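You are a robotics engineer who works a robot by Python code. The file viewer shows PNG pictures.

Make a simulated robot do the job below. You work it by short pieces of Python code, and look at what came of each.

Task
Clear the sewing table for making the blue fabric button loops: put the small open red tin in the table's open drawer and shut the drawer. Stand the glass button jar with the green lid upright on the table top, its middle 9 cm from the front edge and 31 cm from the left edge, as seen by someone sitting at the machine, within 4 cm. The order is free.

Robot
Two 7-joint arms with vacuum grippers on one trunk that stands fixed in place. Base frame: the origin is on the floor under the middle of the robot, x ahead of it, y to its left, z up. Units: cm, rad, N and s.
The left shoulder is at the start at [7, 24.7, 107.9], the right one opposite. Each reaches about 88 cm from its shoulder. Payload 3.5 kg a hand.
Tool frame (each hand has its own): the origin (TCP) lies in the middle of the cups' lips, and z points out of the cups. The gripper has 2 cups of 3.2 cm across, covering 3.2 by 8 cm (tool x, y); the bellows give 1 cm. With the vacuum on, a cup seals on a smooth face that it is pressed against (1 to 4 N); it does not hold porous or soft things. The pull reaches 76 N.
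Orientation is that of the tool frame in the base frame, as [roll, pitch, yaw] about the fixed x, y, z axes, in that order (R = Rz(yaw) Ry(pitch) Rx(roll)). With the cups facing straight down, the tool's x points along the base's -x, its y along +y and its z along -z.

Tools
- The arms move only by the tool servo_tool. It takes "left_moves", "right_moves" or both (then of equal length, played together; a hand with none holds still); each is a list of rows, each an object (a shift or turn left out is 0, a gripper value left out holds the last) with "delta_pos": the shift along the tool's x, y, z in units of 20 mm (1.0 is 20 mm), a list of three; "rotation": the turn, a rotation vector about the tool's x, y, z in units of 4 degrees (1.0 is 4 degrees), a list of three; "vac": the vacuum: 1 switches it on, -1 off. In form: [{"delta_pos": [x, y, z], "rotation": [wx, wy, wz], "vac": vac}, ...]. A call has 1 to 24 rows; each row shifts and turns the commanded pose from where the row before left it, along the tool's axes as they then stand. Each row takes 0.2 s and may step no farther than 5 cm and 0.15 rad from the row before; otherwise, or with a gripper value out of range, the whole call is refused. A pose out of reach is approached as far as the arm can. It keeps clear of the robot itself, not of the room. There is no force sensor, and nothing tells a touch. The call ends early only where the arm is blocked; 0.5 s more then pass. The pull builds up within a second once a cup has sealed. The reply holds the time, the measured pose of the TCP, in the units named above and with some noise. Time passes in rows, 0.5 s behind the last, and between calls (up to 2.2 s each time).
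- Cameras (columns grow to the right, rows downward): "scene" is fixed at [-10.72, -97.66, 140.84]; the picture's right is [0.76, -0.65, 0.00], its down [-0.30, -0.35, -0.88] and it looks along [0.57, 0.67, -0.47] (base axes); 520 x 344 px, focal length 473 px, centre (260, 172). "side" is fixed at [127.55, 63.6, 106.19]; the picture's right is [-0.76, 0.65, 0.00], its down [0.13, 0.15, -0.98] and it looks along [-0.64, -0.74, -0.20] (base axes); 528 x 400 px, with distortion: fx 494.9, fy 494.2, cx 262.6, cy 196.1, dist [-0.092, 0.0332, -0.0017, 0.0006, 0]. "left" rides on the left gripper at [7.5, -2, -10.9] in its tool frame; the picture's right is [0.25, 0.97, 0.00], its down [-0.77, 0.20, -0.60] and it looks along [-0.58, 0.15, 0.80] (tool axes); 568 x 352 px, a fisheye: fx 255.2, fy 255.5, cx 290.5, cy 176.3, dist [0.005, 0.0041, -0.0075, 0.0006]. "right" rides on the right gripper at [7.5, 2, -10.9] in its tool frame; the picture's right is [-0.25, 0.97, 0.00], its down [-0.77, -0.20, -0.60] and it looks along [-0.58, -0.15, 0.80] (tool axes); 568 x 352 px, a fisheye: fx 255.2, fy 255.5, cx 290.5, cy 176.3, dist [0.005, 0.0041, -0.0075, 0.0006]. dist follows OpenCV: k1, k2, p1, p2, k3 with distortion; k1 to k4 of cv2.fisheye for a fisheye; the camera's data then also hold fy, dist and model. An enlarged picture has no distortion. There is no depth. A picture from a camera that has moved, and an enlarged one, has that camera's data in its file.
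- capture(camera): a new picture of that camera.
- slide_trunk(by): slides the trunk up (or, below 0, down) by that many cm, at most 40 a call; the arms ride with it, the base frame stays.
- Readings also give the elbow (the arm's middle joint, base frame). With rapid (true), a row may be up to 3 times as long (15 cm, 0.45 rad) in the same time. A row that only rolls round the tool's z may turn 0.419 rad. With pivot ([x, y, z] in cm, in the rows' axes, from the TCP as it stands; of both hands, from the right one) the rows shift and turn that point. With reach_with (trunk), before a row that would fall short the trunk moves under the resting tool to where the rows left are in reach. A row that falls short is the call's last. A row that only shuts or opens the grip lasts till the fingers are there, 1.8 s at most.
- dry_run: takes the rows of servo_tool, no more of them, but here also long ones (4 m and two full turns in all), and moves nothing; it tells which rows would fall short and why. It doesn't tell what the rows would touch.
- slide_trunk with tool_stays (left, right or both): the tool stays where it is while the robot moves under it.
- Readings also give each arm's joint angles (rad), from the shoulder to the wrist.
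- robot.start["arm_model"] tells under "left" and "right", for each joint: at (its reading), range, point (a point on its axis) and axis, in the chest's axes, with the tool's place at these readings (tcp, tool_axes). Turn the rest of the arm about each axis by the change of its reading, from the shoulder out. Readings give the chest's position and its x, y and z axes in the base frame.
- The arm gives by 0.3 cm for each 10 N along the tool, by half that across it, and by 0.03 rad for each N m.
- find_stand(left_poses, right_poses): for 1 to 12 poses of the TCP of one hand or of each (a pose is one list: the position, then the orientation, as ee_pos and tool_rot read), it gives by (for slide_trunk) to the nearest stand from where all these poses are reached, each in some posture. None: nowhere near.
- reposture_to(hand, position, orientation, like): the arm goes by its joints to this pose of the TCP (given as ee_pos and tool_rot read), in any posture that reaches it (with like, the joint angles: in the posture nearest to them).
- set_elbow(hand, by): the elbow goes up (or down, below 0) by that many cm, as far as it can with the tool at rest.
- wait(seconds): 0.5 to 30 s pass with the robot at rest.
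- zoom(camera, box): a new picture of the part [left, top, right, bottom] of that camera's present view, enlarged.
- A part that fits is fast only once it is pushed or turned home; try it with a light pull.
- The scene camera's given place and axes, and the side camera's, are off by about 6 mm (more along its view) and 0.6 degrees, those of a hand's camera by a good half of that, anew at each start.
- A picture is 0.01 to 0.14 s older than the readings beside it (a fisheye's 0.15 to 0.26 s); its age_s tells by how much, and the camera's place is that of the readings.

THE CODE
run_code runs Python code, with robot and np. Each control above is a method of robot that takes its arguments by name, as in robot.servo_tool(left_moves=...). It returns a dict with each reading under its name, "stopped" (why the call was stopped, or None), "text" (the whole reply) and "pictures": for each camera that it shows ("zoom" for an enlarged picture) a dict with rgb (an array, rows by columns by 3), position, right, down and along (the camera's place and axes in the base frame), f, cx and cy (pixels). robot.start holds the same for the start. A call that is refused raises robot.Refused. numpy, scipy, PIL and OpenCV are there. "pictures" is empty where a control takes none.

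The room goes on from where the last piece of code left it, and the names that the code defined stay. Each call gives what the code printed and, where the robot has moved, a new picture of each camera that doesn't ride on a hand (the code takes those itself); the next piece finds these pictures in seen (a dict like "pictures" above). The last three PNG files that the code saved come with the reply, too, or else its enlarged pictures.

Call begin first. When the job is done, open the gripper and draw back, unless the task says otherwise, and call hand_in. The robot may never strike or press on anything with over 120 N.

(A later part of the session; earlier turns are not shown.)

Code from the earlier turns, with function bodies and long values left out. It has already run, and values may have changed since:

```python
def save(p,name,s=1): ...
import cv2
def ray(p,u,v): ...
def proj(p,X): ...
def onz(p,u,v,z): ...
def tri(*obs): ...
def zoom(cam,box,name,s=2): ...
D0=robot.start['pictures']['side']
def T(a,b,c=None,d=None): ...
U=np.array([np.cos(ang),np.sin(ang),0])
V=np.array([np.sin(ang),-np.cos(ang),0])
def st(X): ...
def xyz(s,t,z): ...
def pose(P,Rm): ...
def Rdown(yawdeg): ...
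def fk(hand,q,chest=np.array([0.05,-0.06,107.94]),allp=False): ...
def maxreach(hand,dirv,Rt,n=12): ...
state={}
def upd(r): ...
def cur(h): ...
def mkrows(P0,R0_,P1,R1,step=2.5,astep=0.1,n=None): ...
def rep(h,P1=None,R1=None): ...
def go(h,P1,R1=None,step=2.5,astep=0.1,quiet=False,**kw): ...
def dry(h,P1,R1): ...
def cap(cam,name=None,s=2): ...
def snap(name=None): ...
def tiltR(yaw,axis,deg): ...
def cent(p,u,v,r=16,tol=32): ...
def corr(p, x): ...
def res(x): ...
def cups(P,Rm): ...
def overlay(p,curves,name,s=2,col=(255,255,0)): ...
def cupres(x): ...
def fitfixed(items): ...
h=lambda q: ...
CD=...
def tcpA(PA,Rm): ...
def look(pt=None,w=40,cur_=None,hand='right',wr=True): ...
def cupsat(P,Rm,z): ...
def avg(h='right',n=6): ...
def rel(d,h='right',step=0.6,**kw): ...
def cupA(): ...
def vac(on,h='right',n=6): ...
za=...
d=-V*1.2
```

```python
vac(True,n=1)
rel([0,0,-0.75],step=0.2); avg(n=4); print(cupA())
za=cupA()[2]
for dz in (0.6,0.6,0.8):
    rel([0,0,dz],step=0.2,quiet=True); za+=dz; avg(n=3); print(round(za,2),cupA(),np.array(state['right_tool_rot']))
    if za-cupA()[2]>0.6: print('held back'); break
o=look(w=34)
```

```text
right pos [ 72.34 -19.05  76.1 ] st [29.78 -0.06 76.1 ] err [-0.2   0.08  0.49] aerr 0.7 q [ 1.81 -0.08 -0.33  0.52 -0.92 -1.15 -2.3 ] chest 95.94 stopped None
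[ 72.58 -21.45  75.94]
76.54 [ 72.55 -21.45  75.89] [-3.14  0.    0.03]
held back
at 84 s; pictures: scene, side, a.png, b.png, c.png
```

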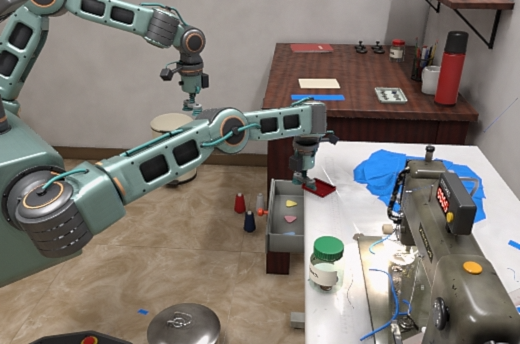

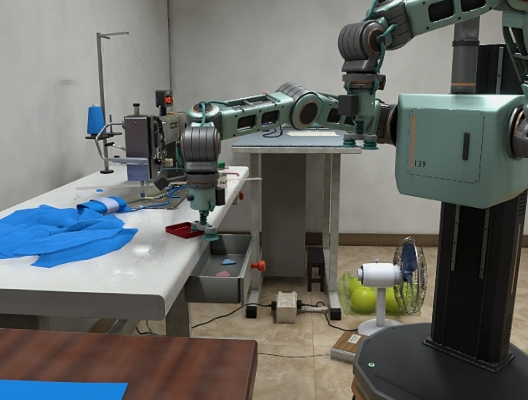

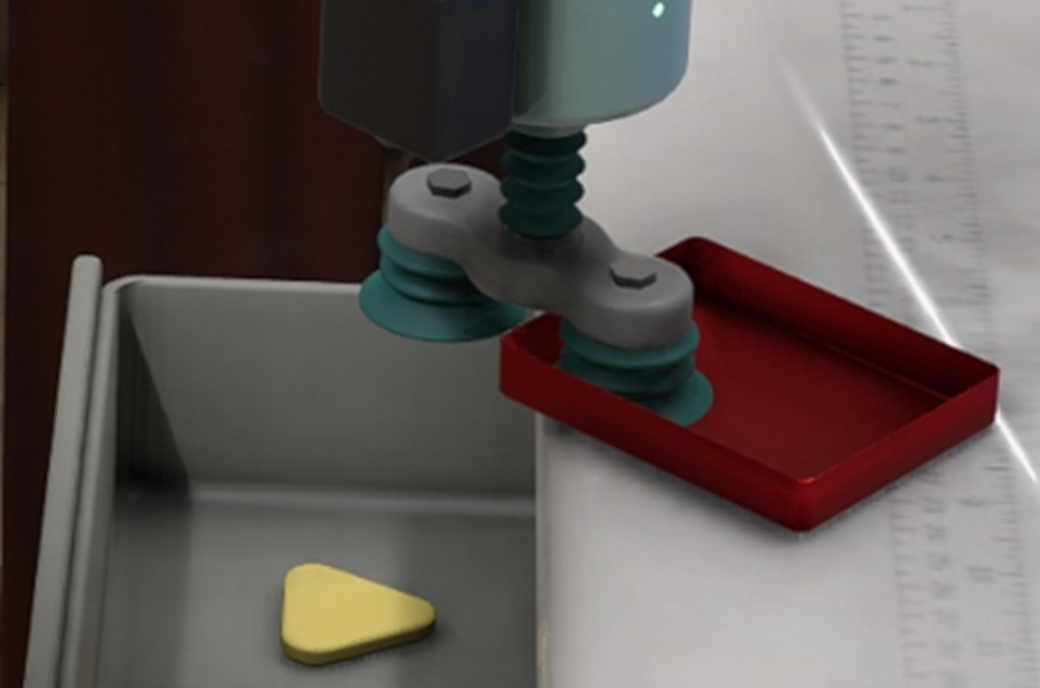

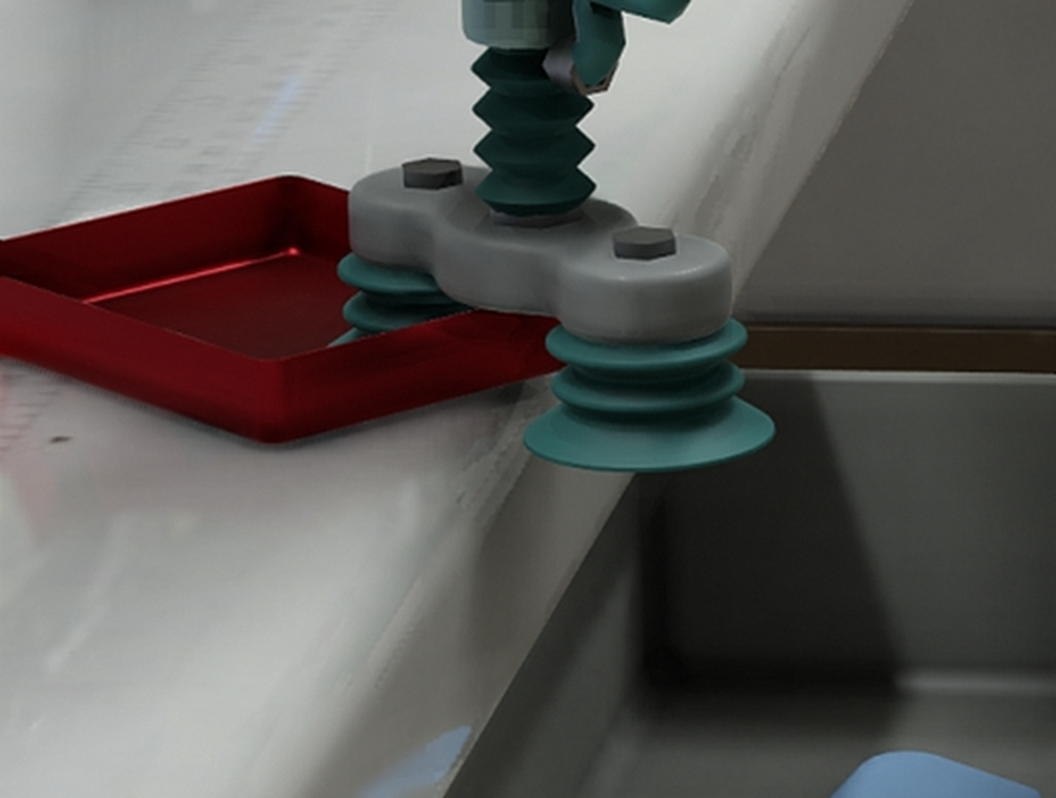

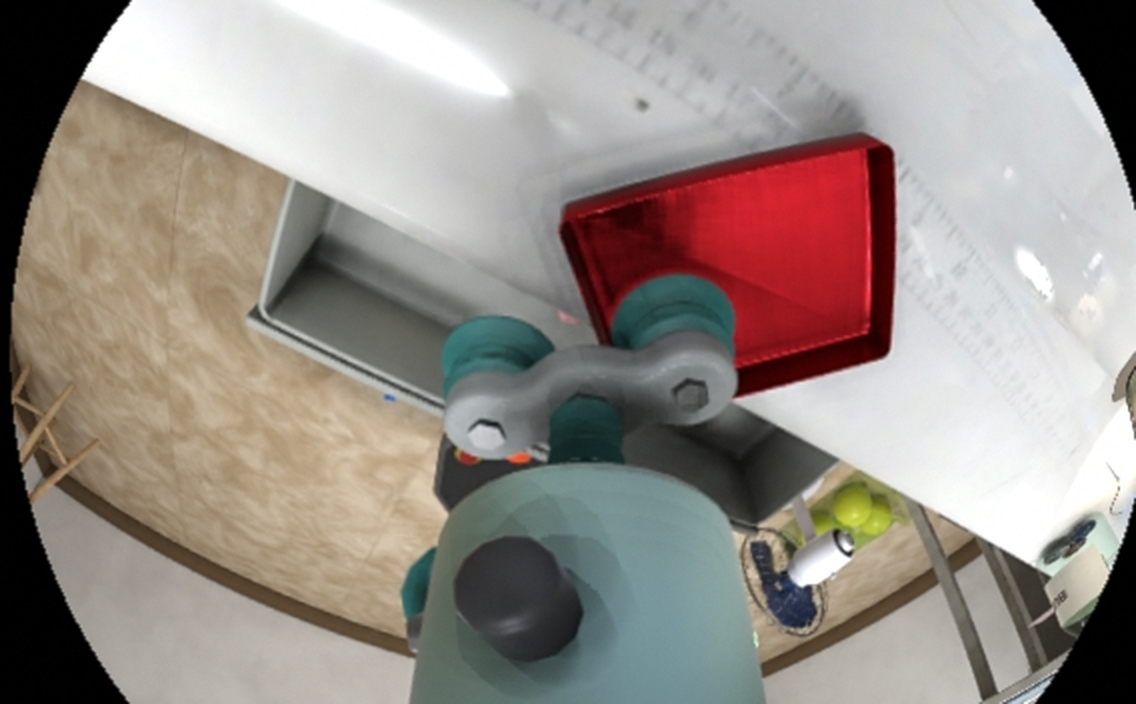

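```python
za=cupA()[2]
for dz in (0.6,0.6,0.8):
    rel([0,0,dz],step=0.2,quiet=True); za+=dz; avg(n=3); print(round(za,2),cupA(),np.array(state['right_tool_rot']),state['chest position'])
    if za-cupA()[2]>0.7: print('held back'); break
o=look(w=34)
```

```text
76.52 [ 72.54 -21.49  76.68] [-3.13  0.    0.02] [0.02, -0.04, 95.72]
77.12 [ 72.53 -21.47  77.13] [-3.13  0.    0.02] [0.02, -0.04, 95.72]
77.92 [ 72.49 -21.48  78.06] [-3.13  0.    0.02] [0.02, -0.04, 95.72]
at 93 s; pictures: scene, side, a.png, b.png, c.png
```

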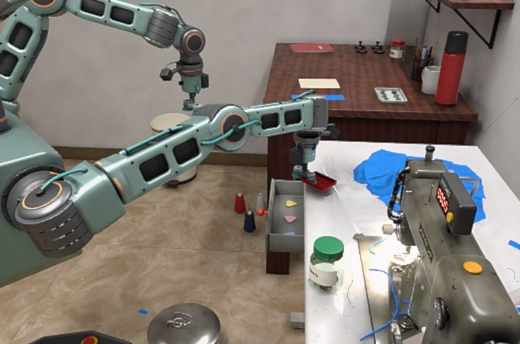

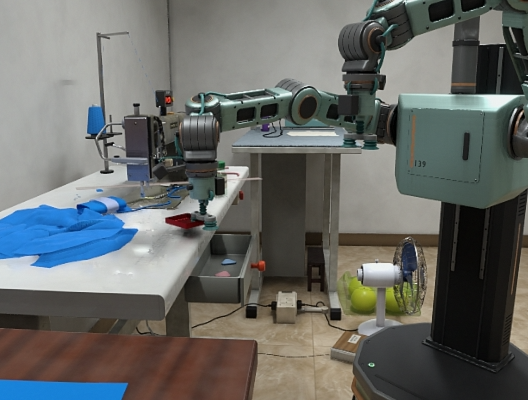

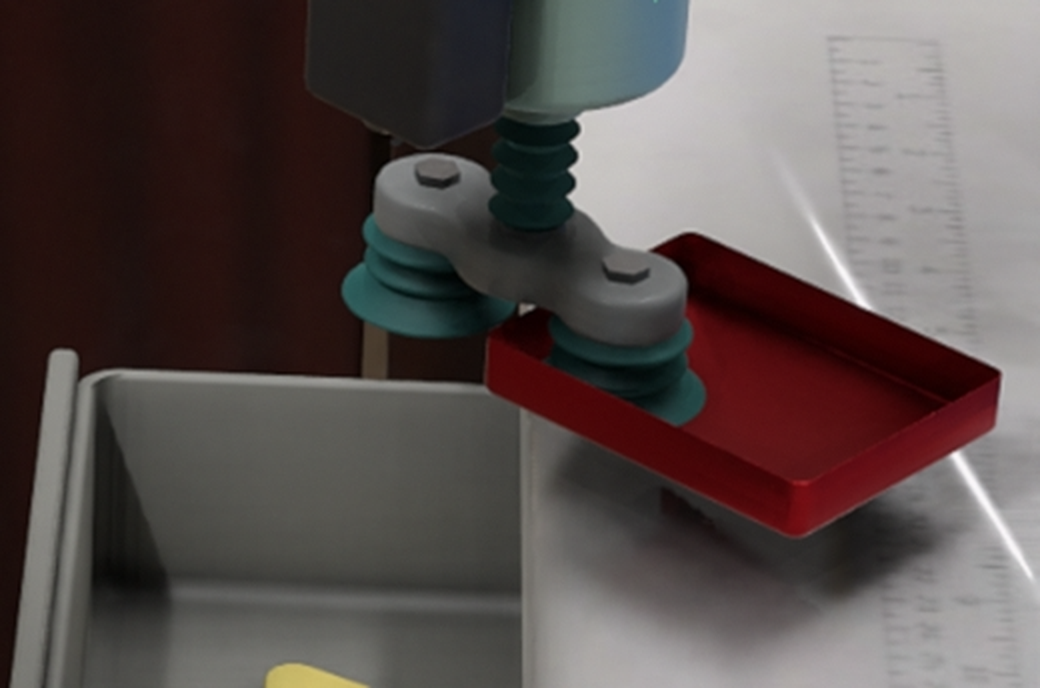

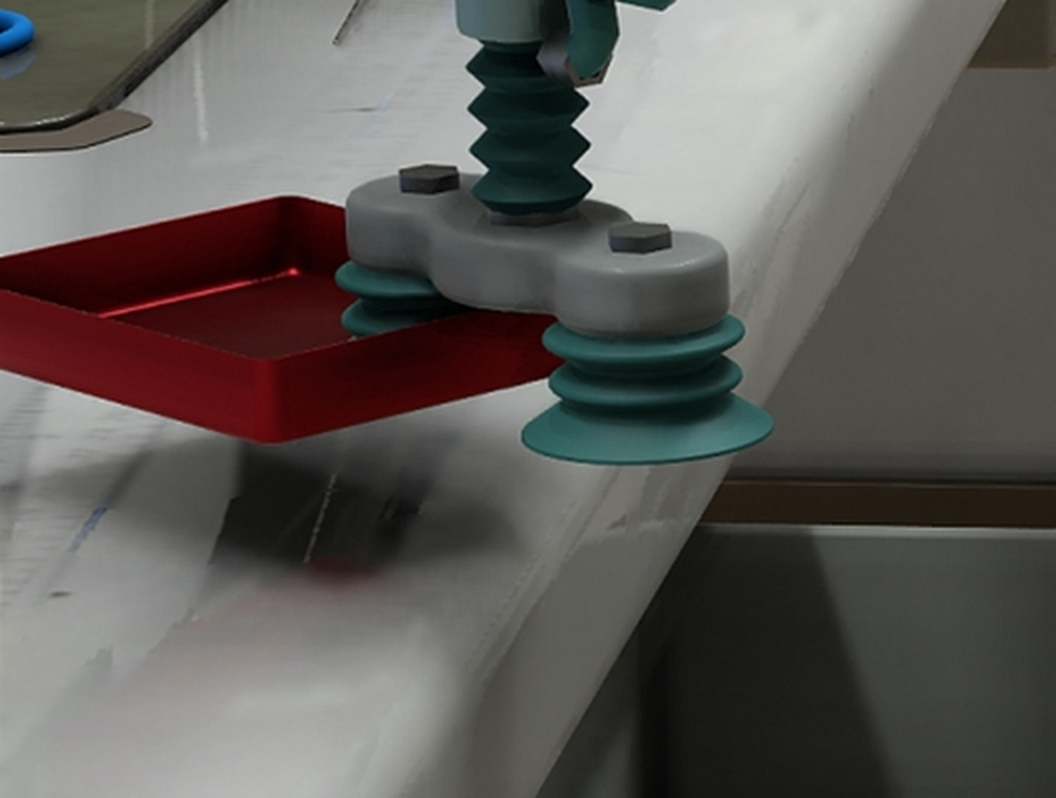

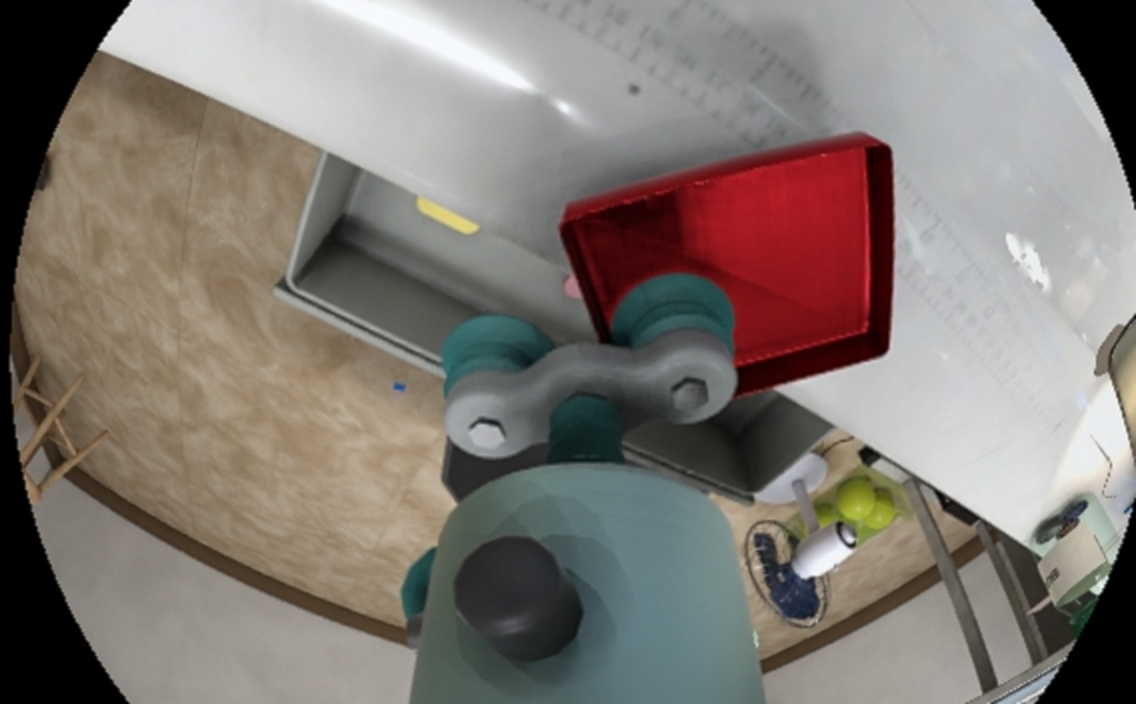

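```python
P,Rm=avg(n=3)
tc={}
for k,a,b,c in (('t1',(690,233),(268,360),(561,226)),('t2',(1000,373),None,(888,150)),('t3',(800,484),(298,197),(887,355)),('t4',(487,338),None,None)):
    ob=[(p,*h(q)) for p,q in((o['scene'],a),(o['side'],b),(o['wr'],c)) if q]
    if len(ob)>1: X,e=tri(*ob)
    else: X=onz(*ob[0],79.2); e=None
    tc[k]=Rm.T@(X-P); print(k,X,tc[k],e)
tcen=np.mean(list(tc.values()),0); ax=(tc['t2']-tc['t1'])+(tc['t3']-tc['t4']); off=np.degrees(np.arctan2(ax[0],ax[1])); print(tcen,off)
rel([0,0,2],step=0.7)
Rd=Rdown(135.1-off*0)
print((Rd@ax)/np.linalg.norm(ax),-U)
def tcp_for_tin(s,t,z,Rm):
    X=xyz(s,t,0)-Rm@np.r_[tcen[:2],0]; X[2]=z; return X
print(st(tcp_for_tin(36.5,-4.0,67,Rd)))
dry('right',tcp_for_tin(36.5,-4.0,80,Rd),Rd)
```

```text
t1 [ 76.3  -19.52  79.38] [ 3.85  0.49 -1.3 ] [0.1, 0.09, 0.09]
t2 [ 76.73 -26.88  79.29] [ 4.14  7.86 -1.32] [0.05, 0.05]
t3 [ 70.94 -27.3   79.24] [-1.66  8.17 -1.27] [0.08, 0.14, 0.09]
t4 [ 70.83 -19.7   79.2 ] [-1.62  0.57 -1.11] None
[ 1.18  4.27 -1.25] 0.9680741478219597
right pos [ 72.46 -19.18  80.05] st [29.78  0.12 80.05] err [ 0.02 -0.1  -0.04] aerr 0.1 q [ 1.87 -0.04 -0.24  0.52 -0.92 -1.25 -2.31] chest 95.72 stopped None
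[-0.69 -0.72  0.01] [-0.71 -0.71 -0.  ]
[32.23 -5.18 67.  ]
every row is in reach
at 95 s; pictures: scene, side
```

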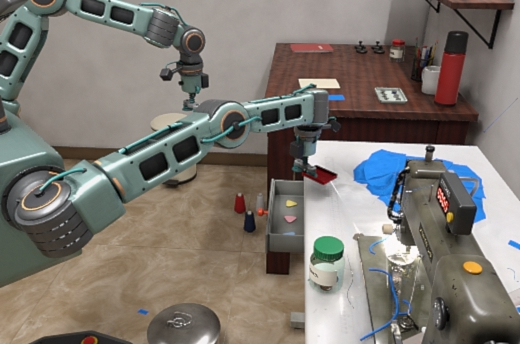

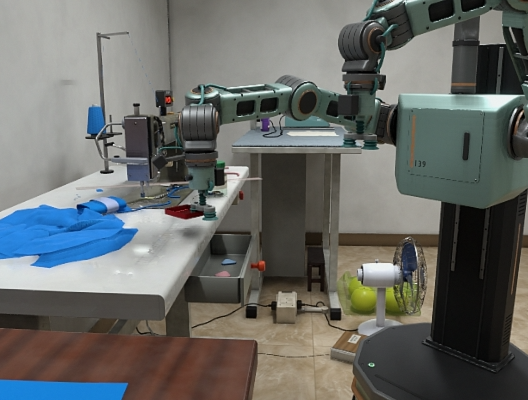

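```python
Rd=Rdown(134.2)
go('right',tcp_for_tin(36.4,-4.1,80,Rd),Rd,step=1.2,astep=0.07)
go('right',tcp_for_tin(36.4,-4.1,77,Rd),Rd,step=0.8)
def tinbox(z=None):
    P,Rm=cur('right'); c=np.array([P+Rm@tc[k] for k in('t1','t2','t3','t4','t1')])
    if z is not None: c[:,2]=z
    return c
avg(n=3); print([st(c) for c in tinbox()])
o=look(pt=xyz(35,-4,73),w=45,cur_=[tinbox(),tinbox(66.9)])
```

```text
right pos [ 66.96 -17.02  80.11] st [32.14 -5.3  80.11] err [-0.08  0.05  0.11] aerr 0.3 q [ 2.14 -0.25 -0.37  1.1  -0.79 -0.93 -1.67] chest 95.72 stopped None
right pos [ 67.16 -17.17  76.97] st [32.1  -5.06 76.97] err [ 0.12 -0.1  -0.03] aerr 0.3 q [ 2.08 -0.26 -0.39  1.1  -0.76 -0.87 -1.68] chest 95.72 stopped None
[array([32.66, -1.22, 78.3 ]), array([40.03, -1.05, 78.33]), array([40.25, -6.85, 78.25]), array([32.65, -6.69, 78.09]), array([32.66, -1.22, 78.3 ])]
at 102 s; pictures: scene, side, a.png, b.png, c.png
```

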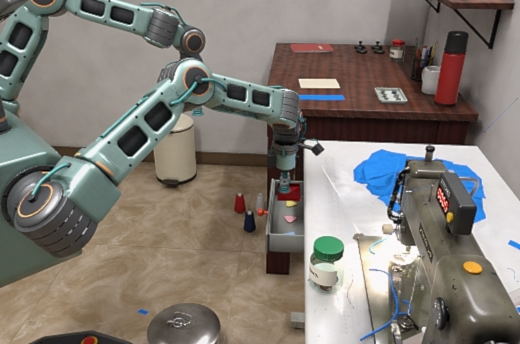

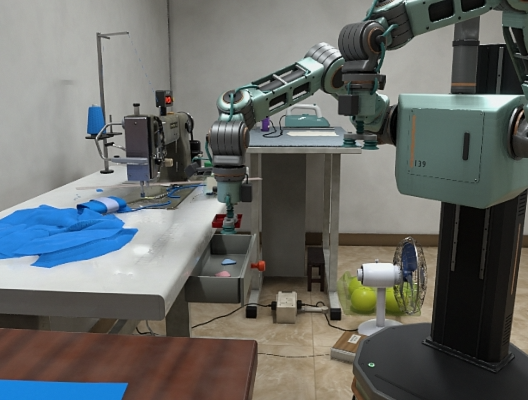

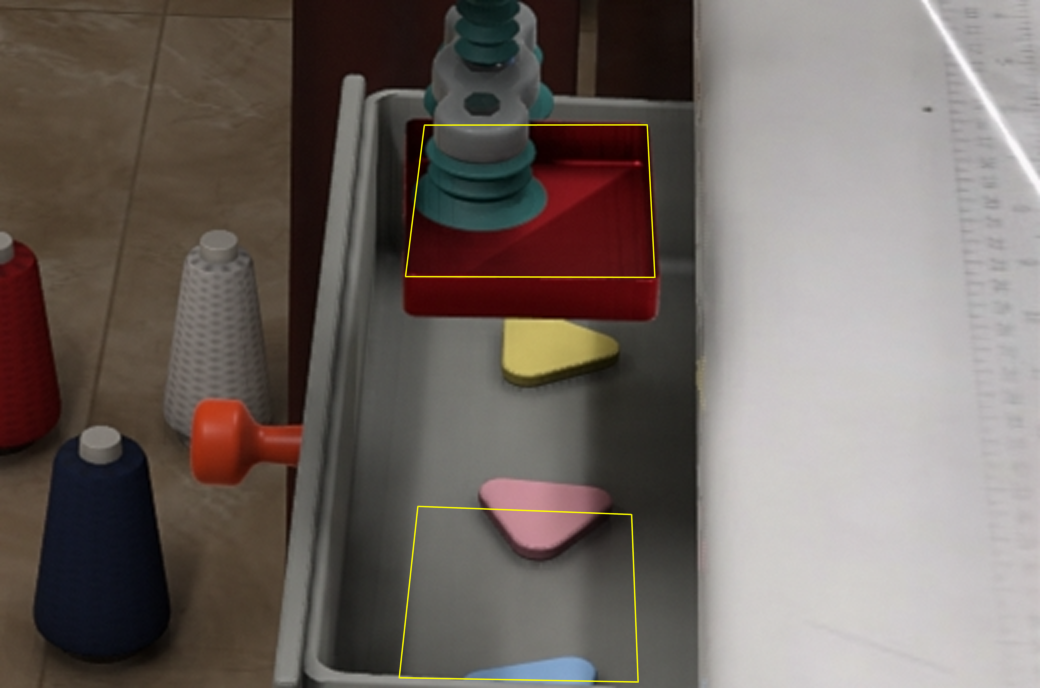

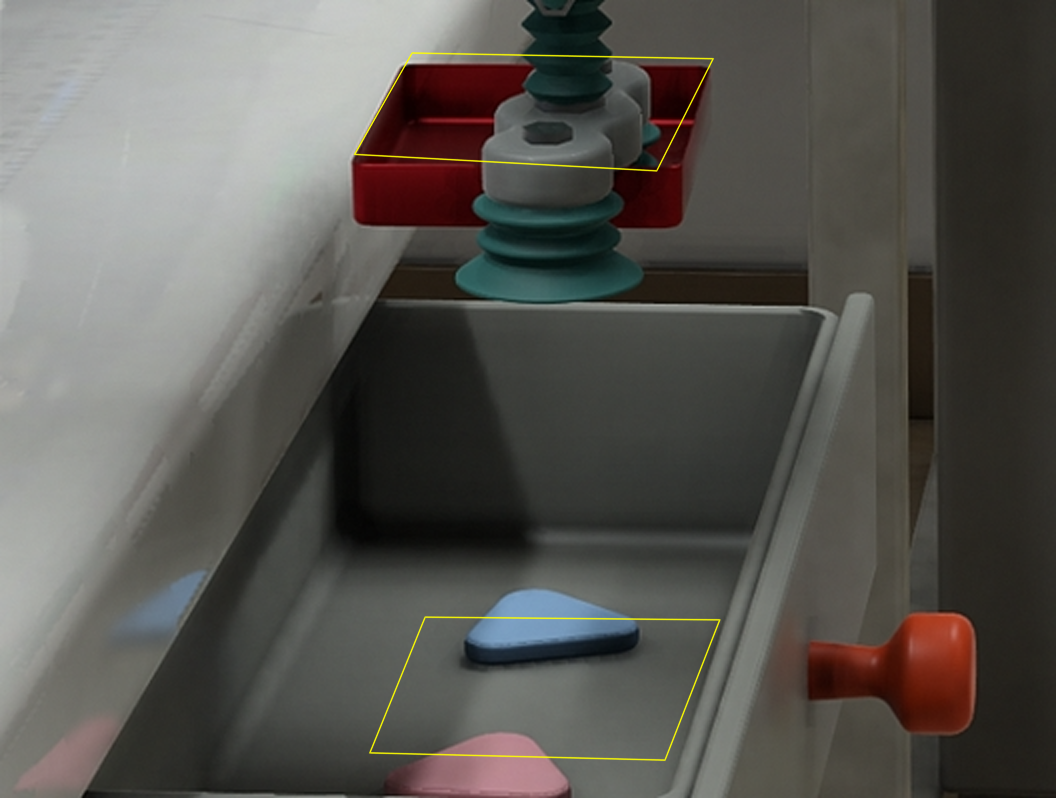

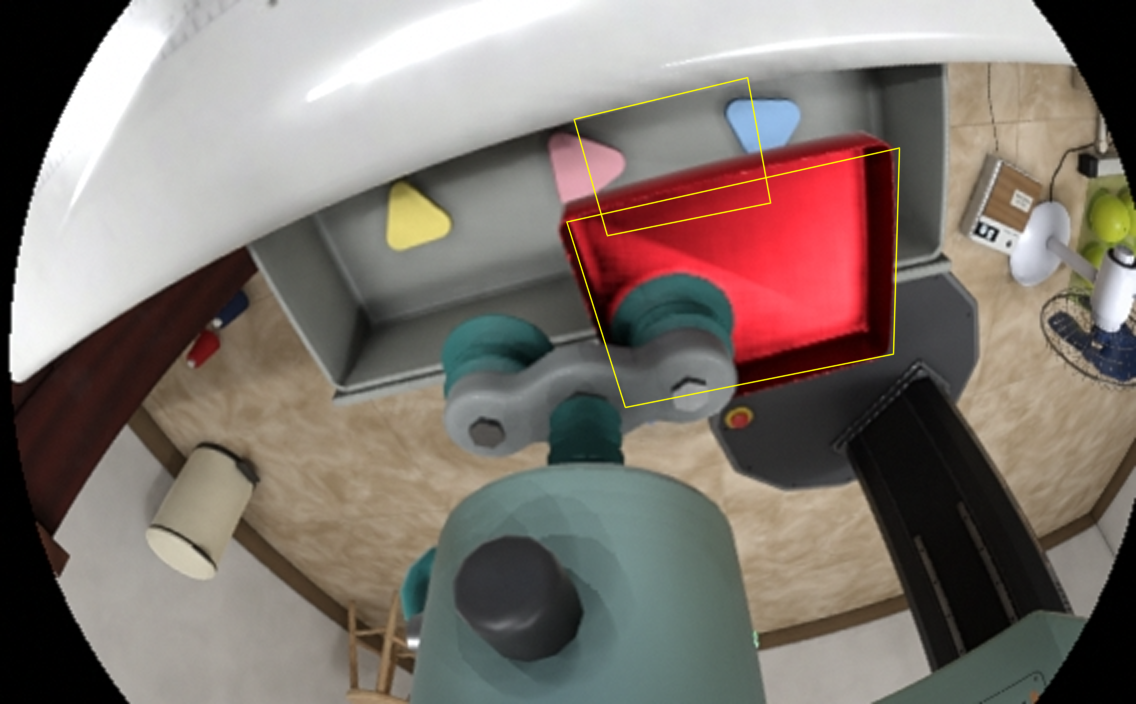

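```python
dry('right',tcp_for_tin(36.5,-3.6,66.5,Rd),Rd)
go('right',tcp_for_tin(36.5,-4.0,70.3,Rd),Rd,step=0.7); avg(n=3)
go('right',tcp_for_tin(36.5,-3.55,68.4,Rd),Rd,step=0.4); avg(n=3); print(st(cur('right')[0]))
o=look(pt=xyz(34,-2,73),w=52)
```

```text
every row is in reach
right pos [ 66.92 -17.08  70.25] st [32.21 -5.29 70.25] err [-0.12  0.13 -0.05] aerr 0.5 q [ 1.97 -0.28 -0.41  1.1  -0.72 -0.77 -1.71] chest 95.72 stopped None
right pos [ 67.39 -17.62  68.32] st [32.26 -4.57 68.32] err [ 0.03 -0.1  -0.08] aerr 0.5 q [ 1.92 -0.27 -0.43  1.07 -0.7  -0.74 -1.72] chest 95.72 stopped None
[32.27 -4.59 68.33]
at 109 s; pictures: scene, side, a.png, b.png, c.png
```

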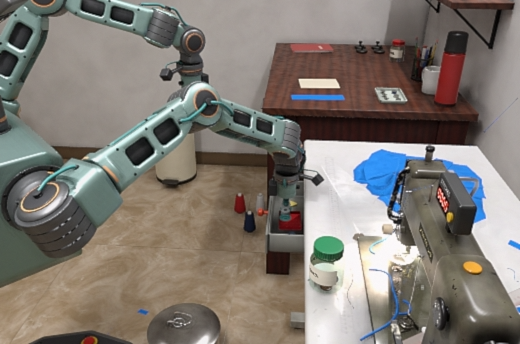

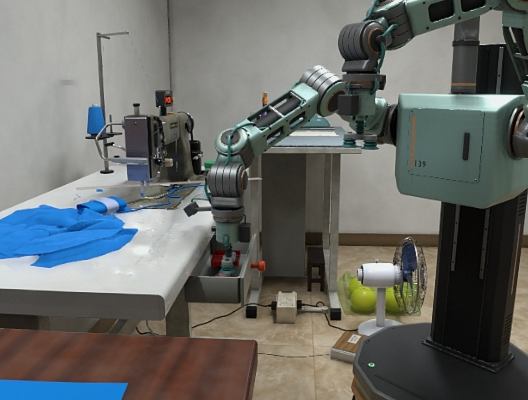

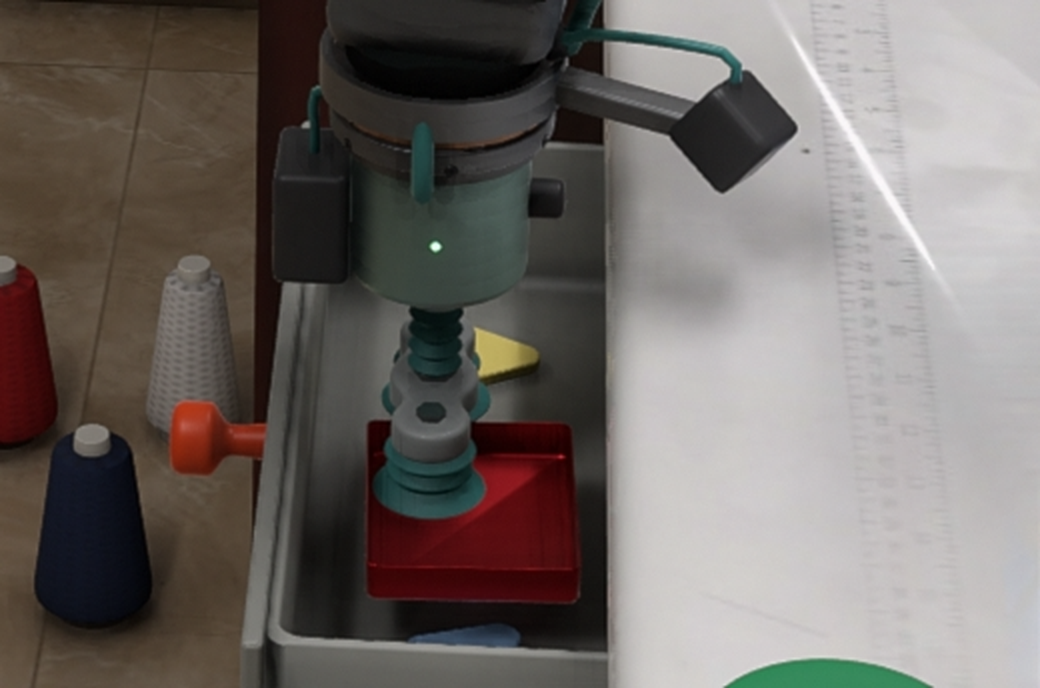

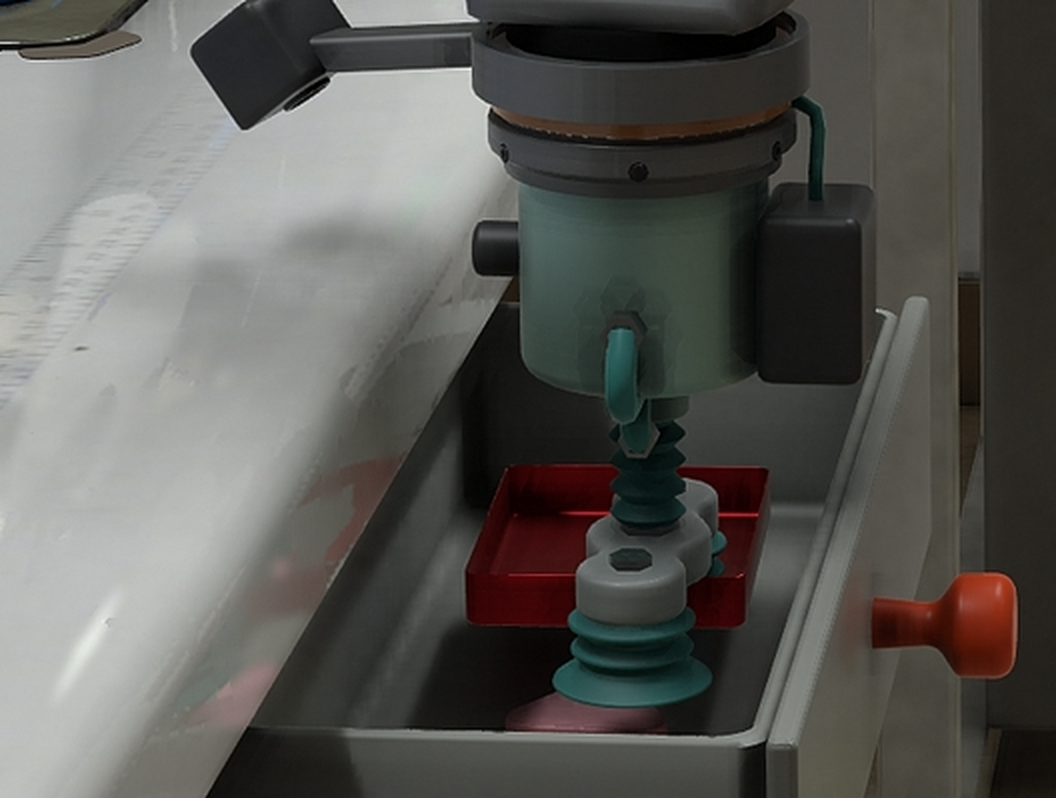

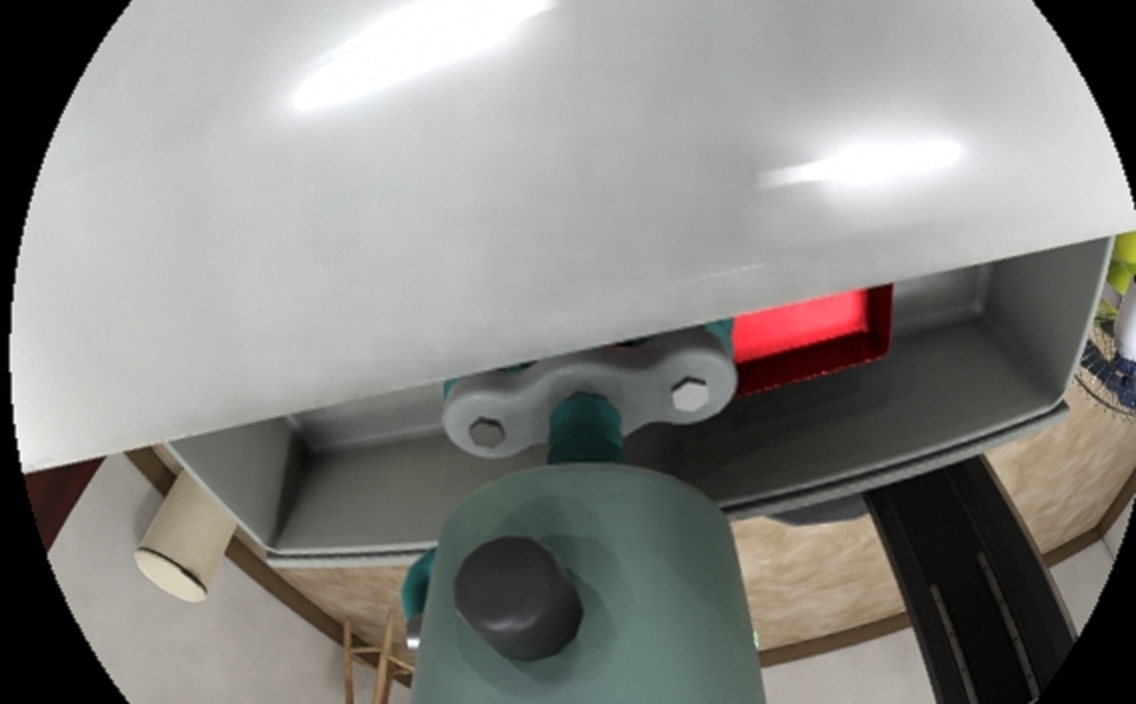

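```python
def barimg(hand='right'):
    z=robot.capture(camera=hand)['pictures'][hand]['rgb']
    g=cv2.resize(z[150:245,210:385],None,fx=4,fy=4,interpolation=cv2.INTER_CUBIC).astype(np.float32).mean(2)
    return g
def barshift(ref,g):
    out=[]
    for (u,v) in ((243,216),(345,198)):
        x=(u-210)*4; y=(v-150)*4; t=ref[y-44:y+44,x-48:x+48]
        w=g[y-64:y+100,x-70:x+70]; m=cv2.matchTemplate(w,t,cv2.TM_CCOEFF_NORMED); _,mx,_,l=cv2.minMaxLoc(m)
        out.append(((l[1]-20)/4,round(mx,2)))
    return out
ref=barimg(); zc=cur('right')[0][2]
for i in range(7):
    dz=0.6 if i==0 else 0.25
    rel([0,0,-dz],step=0.25,quiet=True); zc-=dz; P,_=avg(n=2); s=barshift(ref,barimg()); print(round(zc,2),P,s)
    if max(s[0][0],s[1][0])>=0.9: break
o=look(pt=xyz(34,-2,73),w=52)
```

```text
67.73 [ 67.36 -17.61  67.83] [(0.25, 0.97), (0.0, 0.99)]
67.48 [ 67.44 -17.52  67.46] [(4.5, 0.42), (0.0, 0.44)]
at 113 s; pictures: scene, side, a.png, b.png, c.png
```

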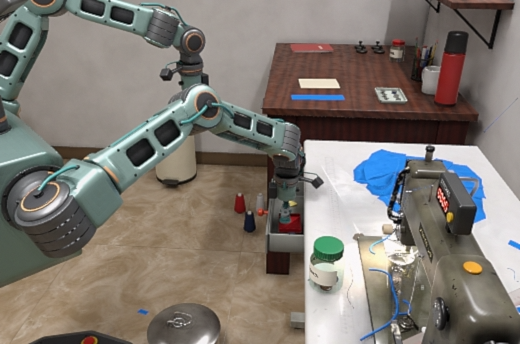

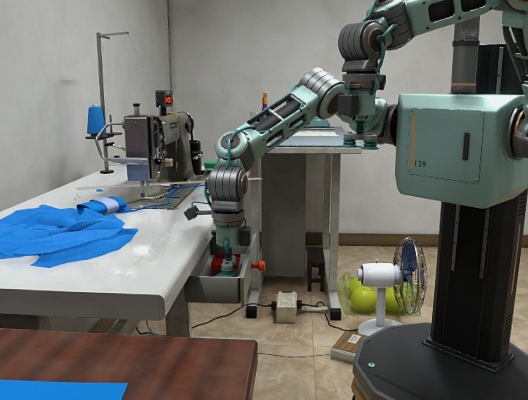

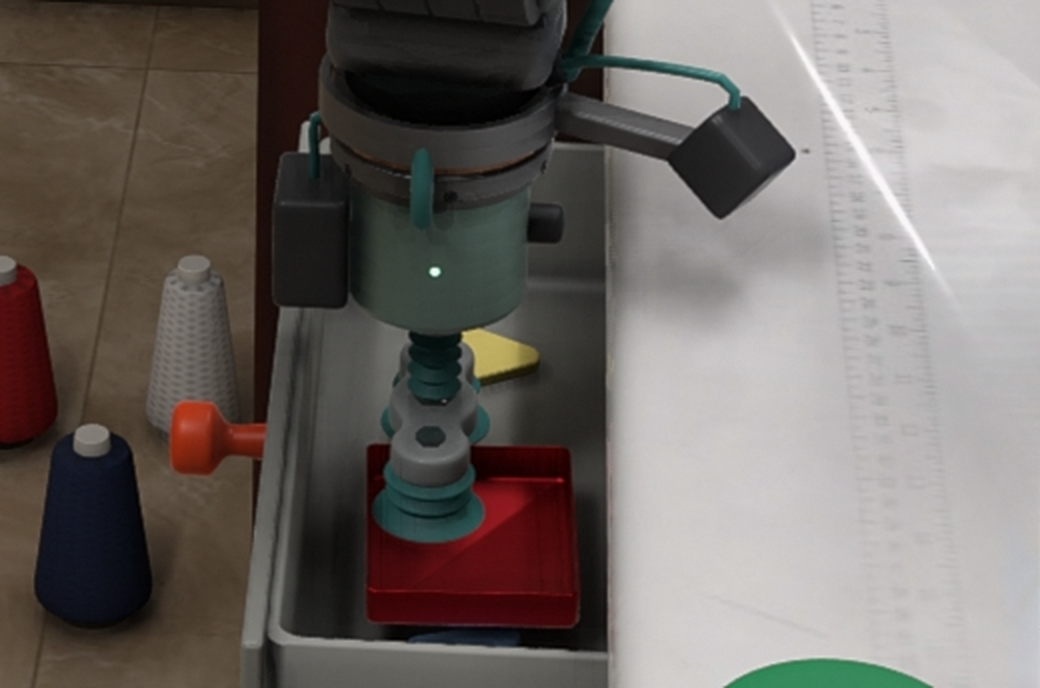

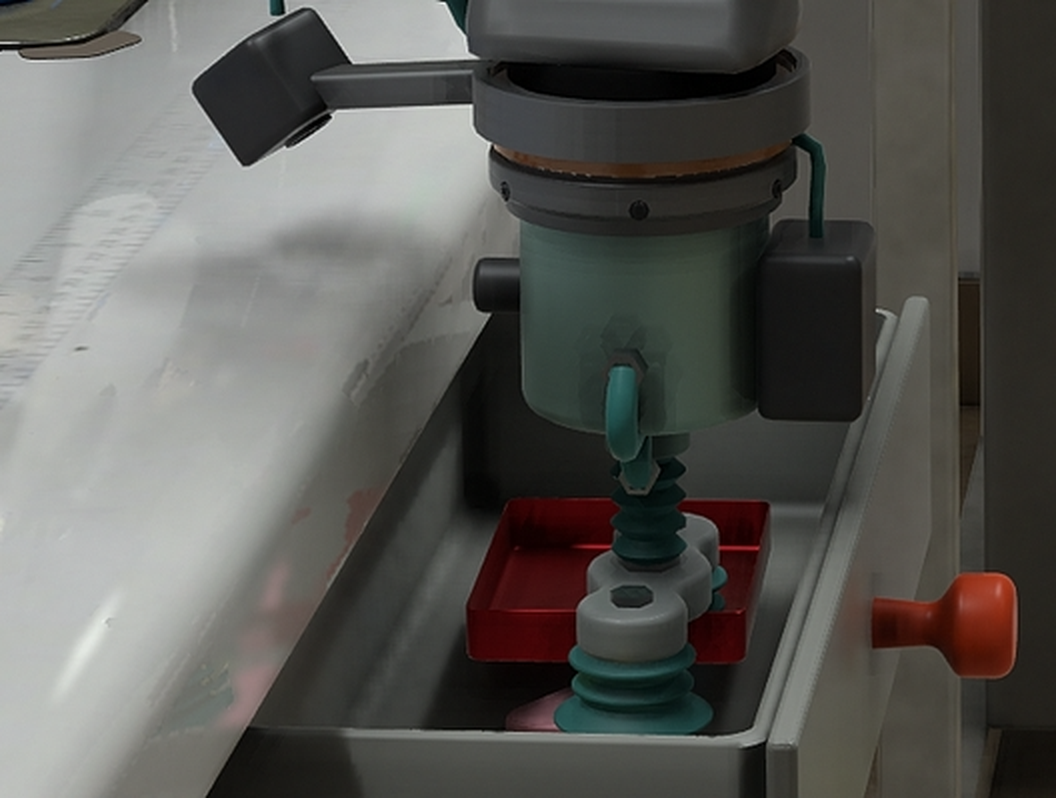

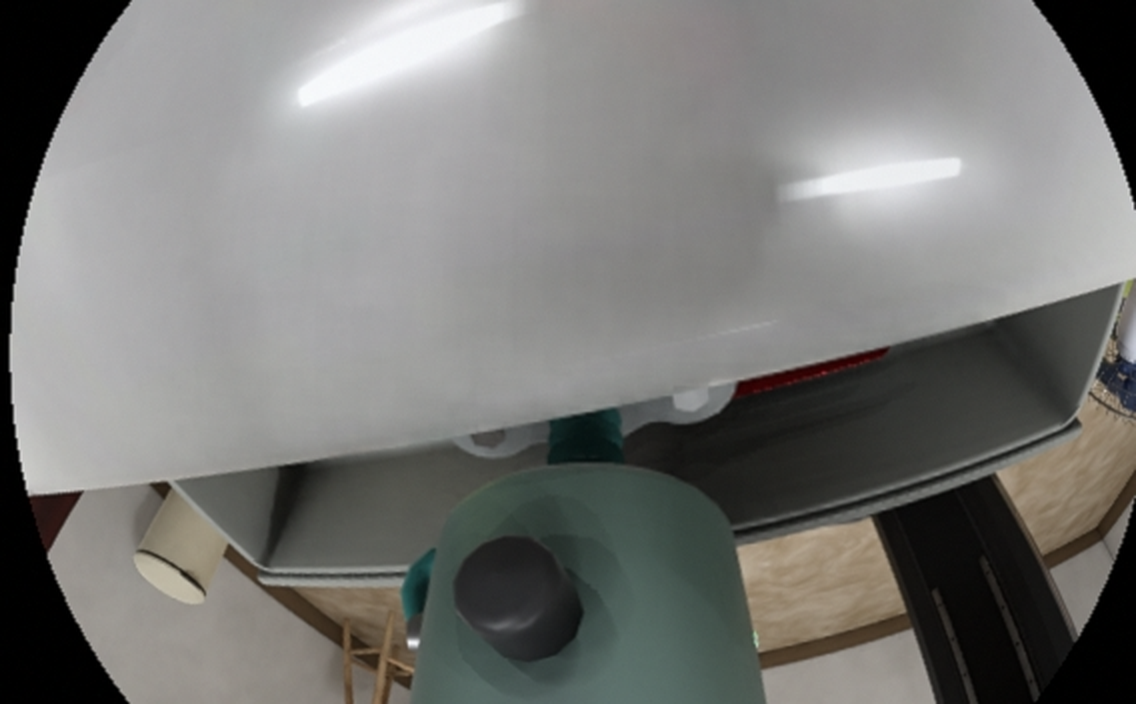

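```python
print('cam low',tri((o['scene'],*h((722,218))),(o['side'],*h((245,166)))))
u,v=proj(corr(D0,CD),xyz(34,-2,73))[0]; boxD=[int(u-52),int(v-52*.7),int(u+52),int(v+52*.7)]
def sideg(box): return cv2.resize(robot.zoom(camera='side',box=box)['pictures']['zoom']['rgb'],None,fx=2,fy=2,interpolation=cv2.INTER_CUBIC).astype(np.float32).mean(2)
def track(ref,g,x,y,rx,ry,up=20,dn=90,sx=25):
    t=ref[y-ry:y+ry,x-rx:x+rx]; w=g[y-ry-up:y+ry+dn,x-rx-sx:x+rx+sx]
    m=cv2.matchTemplate(w,t,cv2.TM_CCOEFF_NORMED); _,mx,_,l=cv2.minMaxLoc(m); return l[0]-sx,l[1]-up,round(mx,2)
ref=sideg(boxD); zc=cur('right')[0][2]
for i in range(5):
    rel([0,0,-0.25],step=0.25,quiet=True); zc-=0.25; P,_=avg(n=2); g=sideg(boxD)
    a=track(ref,g,638,205,60,35); b=track(ref,g,632,600,45,28); c=track(ref,g,530,520,50,35); print(round(zc,2),P,a,b,c)
    if a[1]-b[1]>=4 or a[1]-c[1]>=7: break
o=look(pt=xyz(34,-2,73),w=52,wr=False)
```

```text
cam low (array([ 71.76, -24.92,  77.85]), [0.46, 0.46])
67.2 [ 67.39 -17.62  67.26] (1, 11, 0.96) (1, 11, 0.99) (1, 10, 0.93)
66.95 [ 67.46 -17.48  67.03] (1, 24, 0.98) (1, 23, 0.99) (6, 9, 0.85)
at 117 s; pictures: scene, side, a.png, b.png
```

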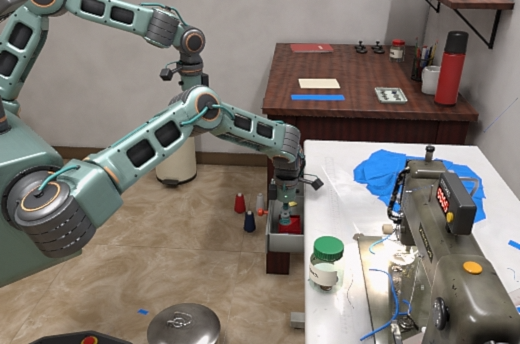

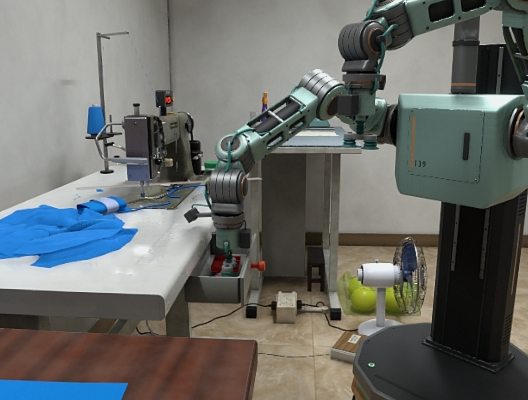

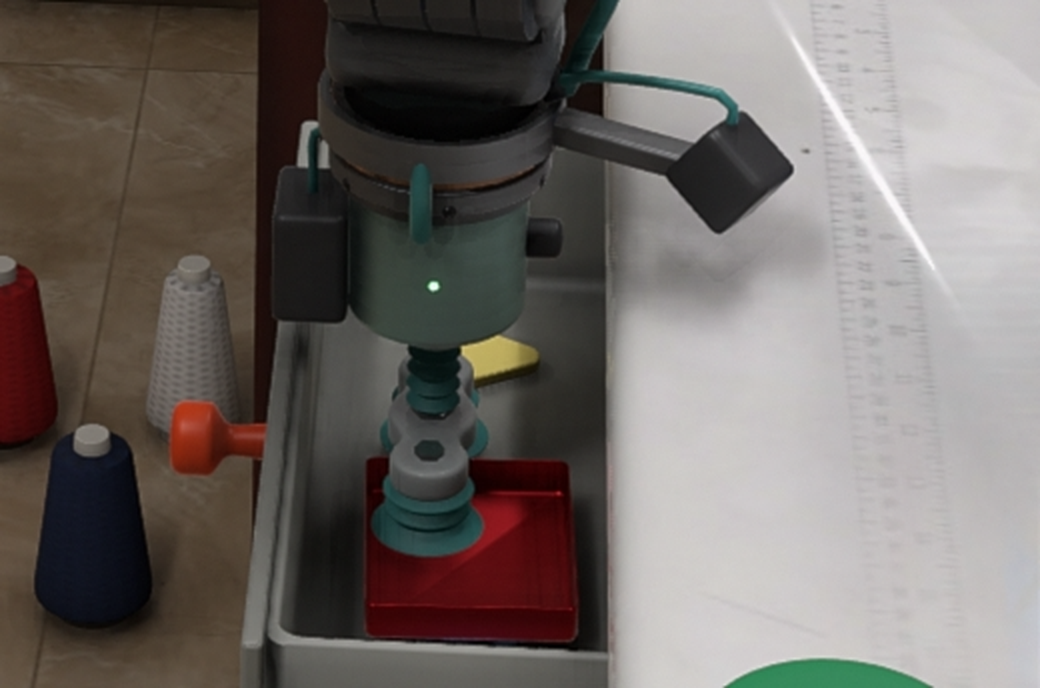

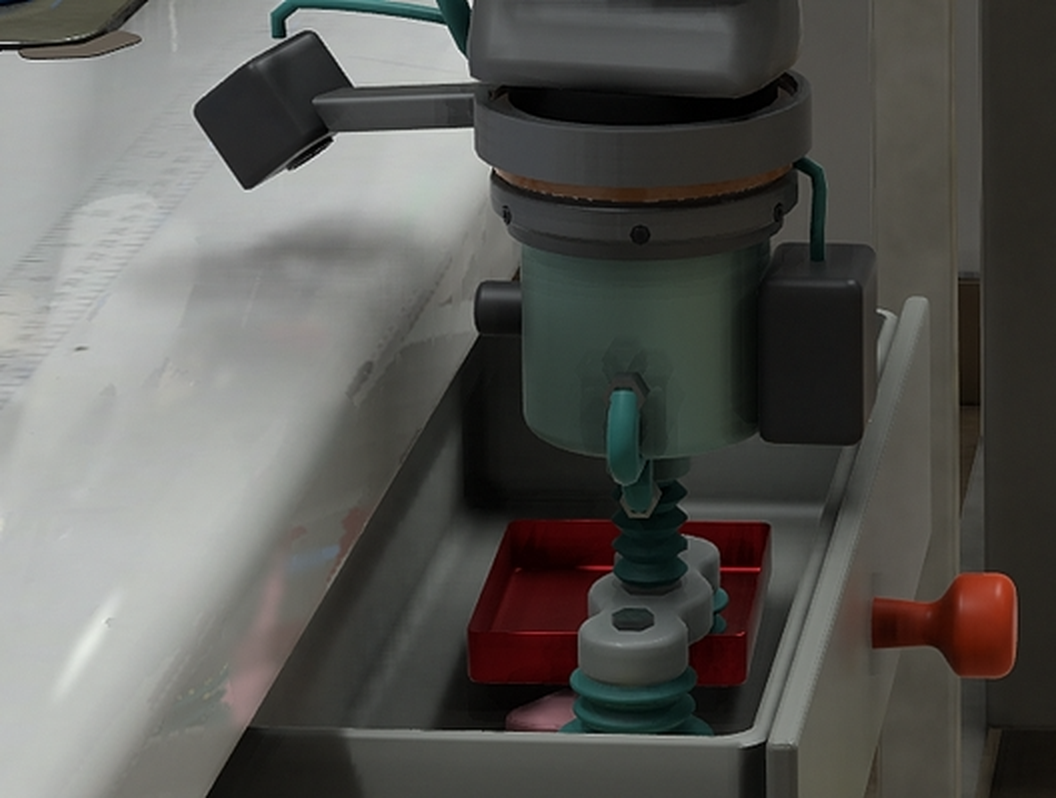

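```python
ref=sideg(boxD); zc=cur('right')[0][2]
for i in range(4):
    dz=0.25 if i<2 else 0.2
    rel([0,0,-dz],step=0.25,quiet=True); zc-=dz; P,_=avg(n=2); g=sideg(boxD)
    a=track(ref,g,638,228,60,35); b=track(ref,g,632,622,45,22); c=track(ref,g,545,570,35,14); print(round(zc,2),P,a,b,c)
    if a[1]-b[1]>=3 or a[1]-c[1]>=8: break
o=look(pt=xyz(34,-2,73),w=52,wr=False)
```

```text
66.78 [ 67.23 -17.6   66.75] (1, 10, 0.94) (1, 10, 0.99) (2, 8, 0.98)
66.53 [ 67.47 -17.53  66.63] (-1, 17, 0.91) (-2, 14, 0.99) (-1, 9, 0.97)
at 120 s; pictures: scene, side, a.png, b.png
```

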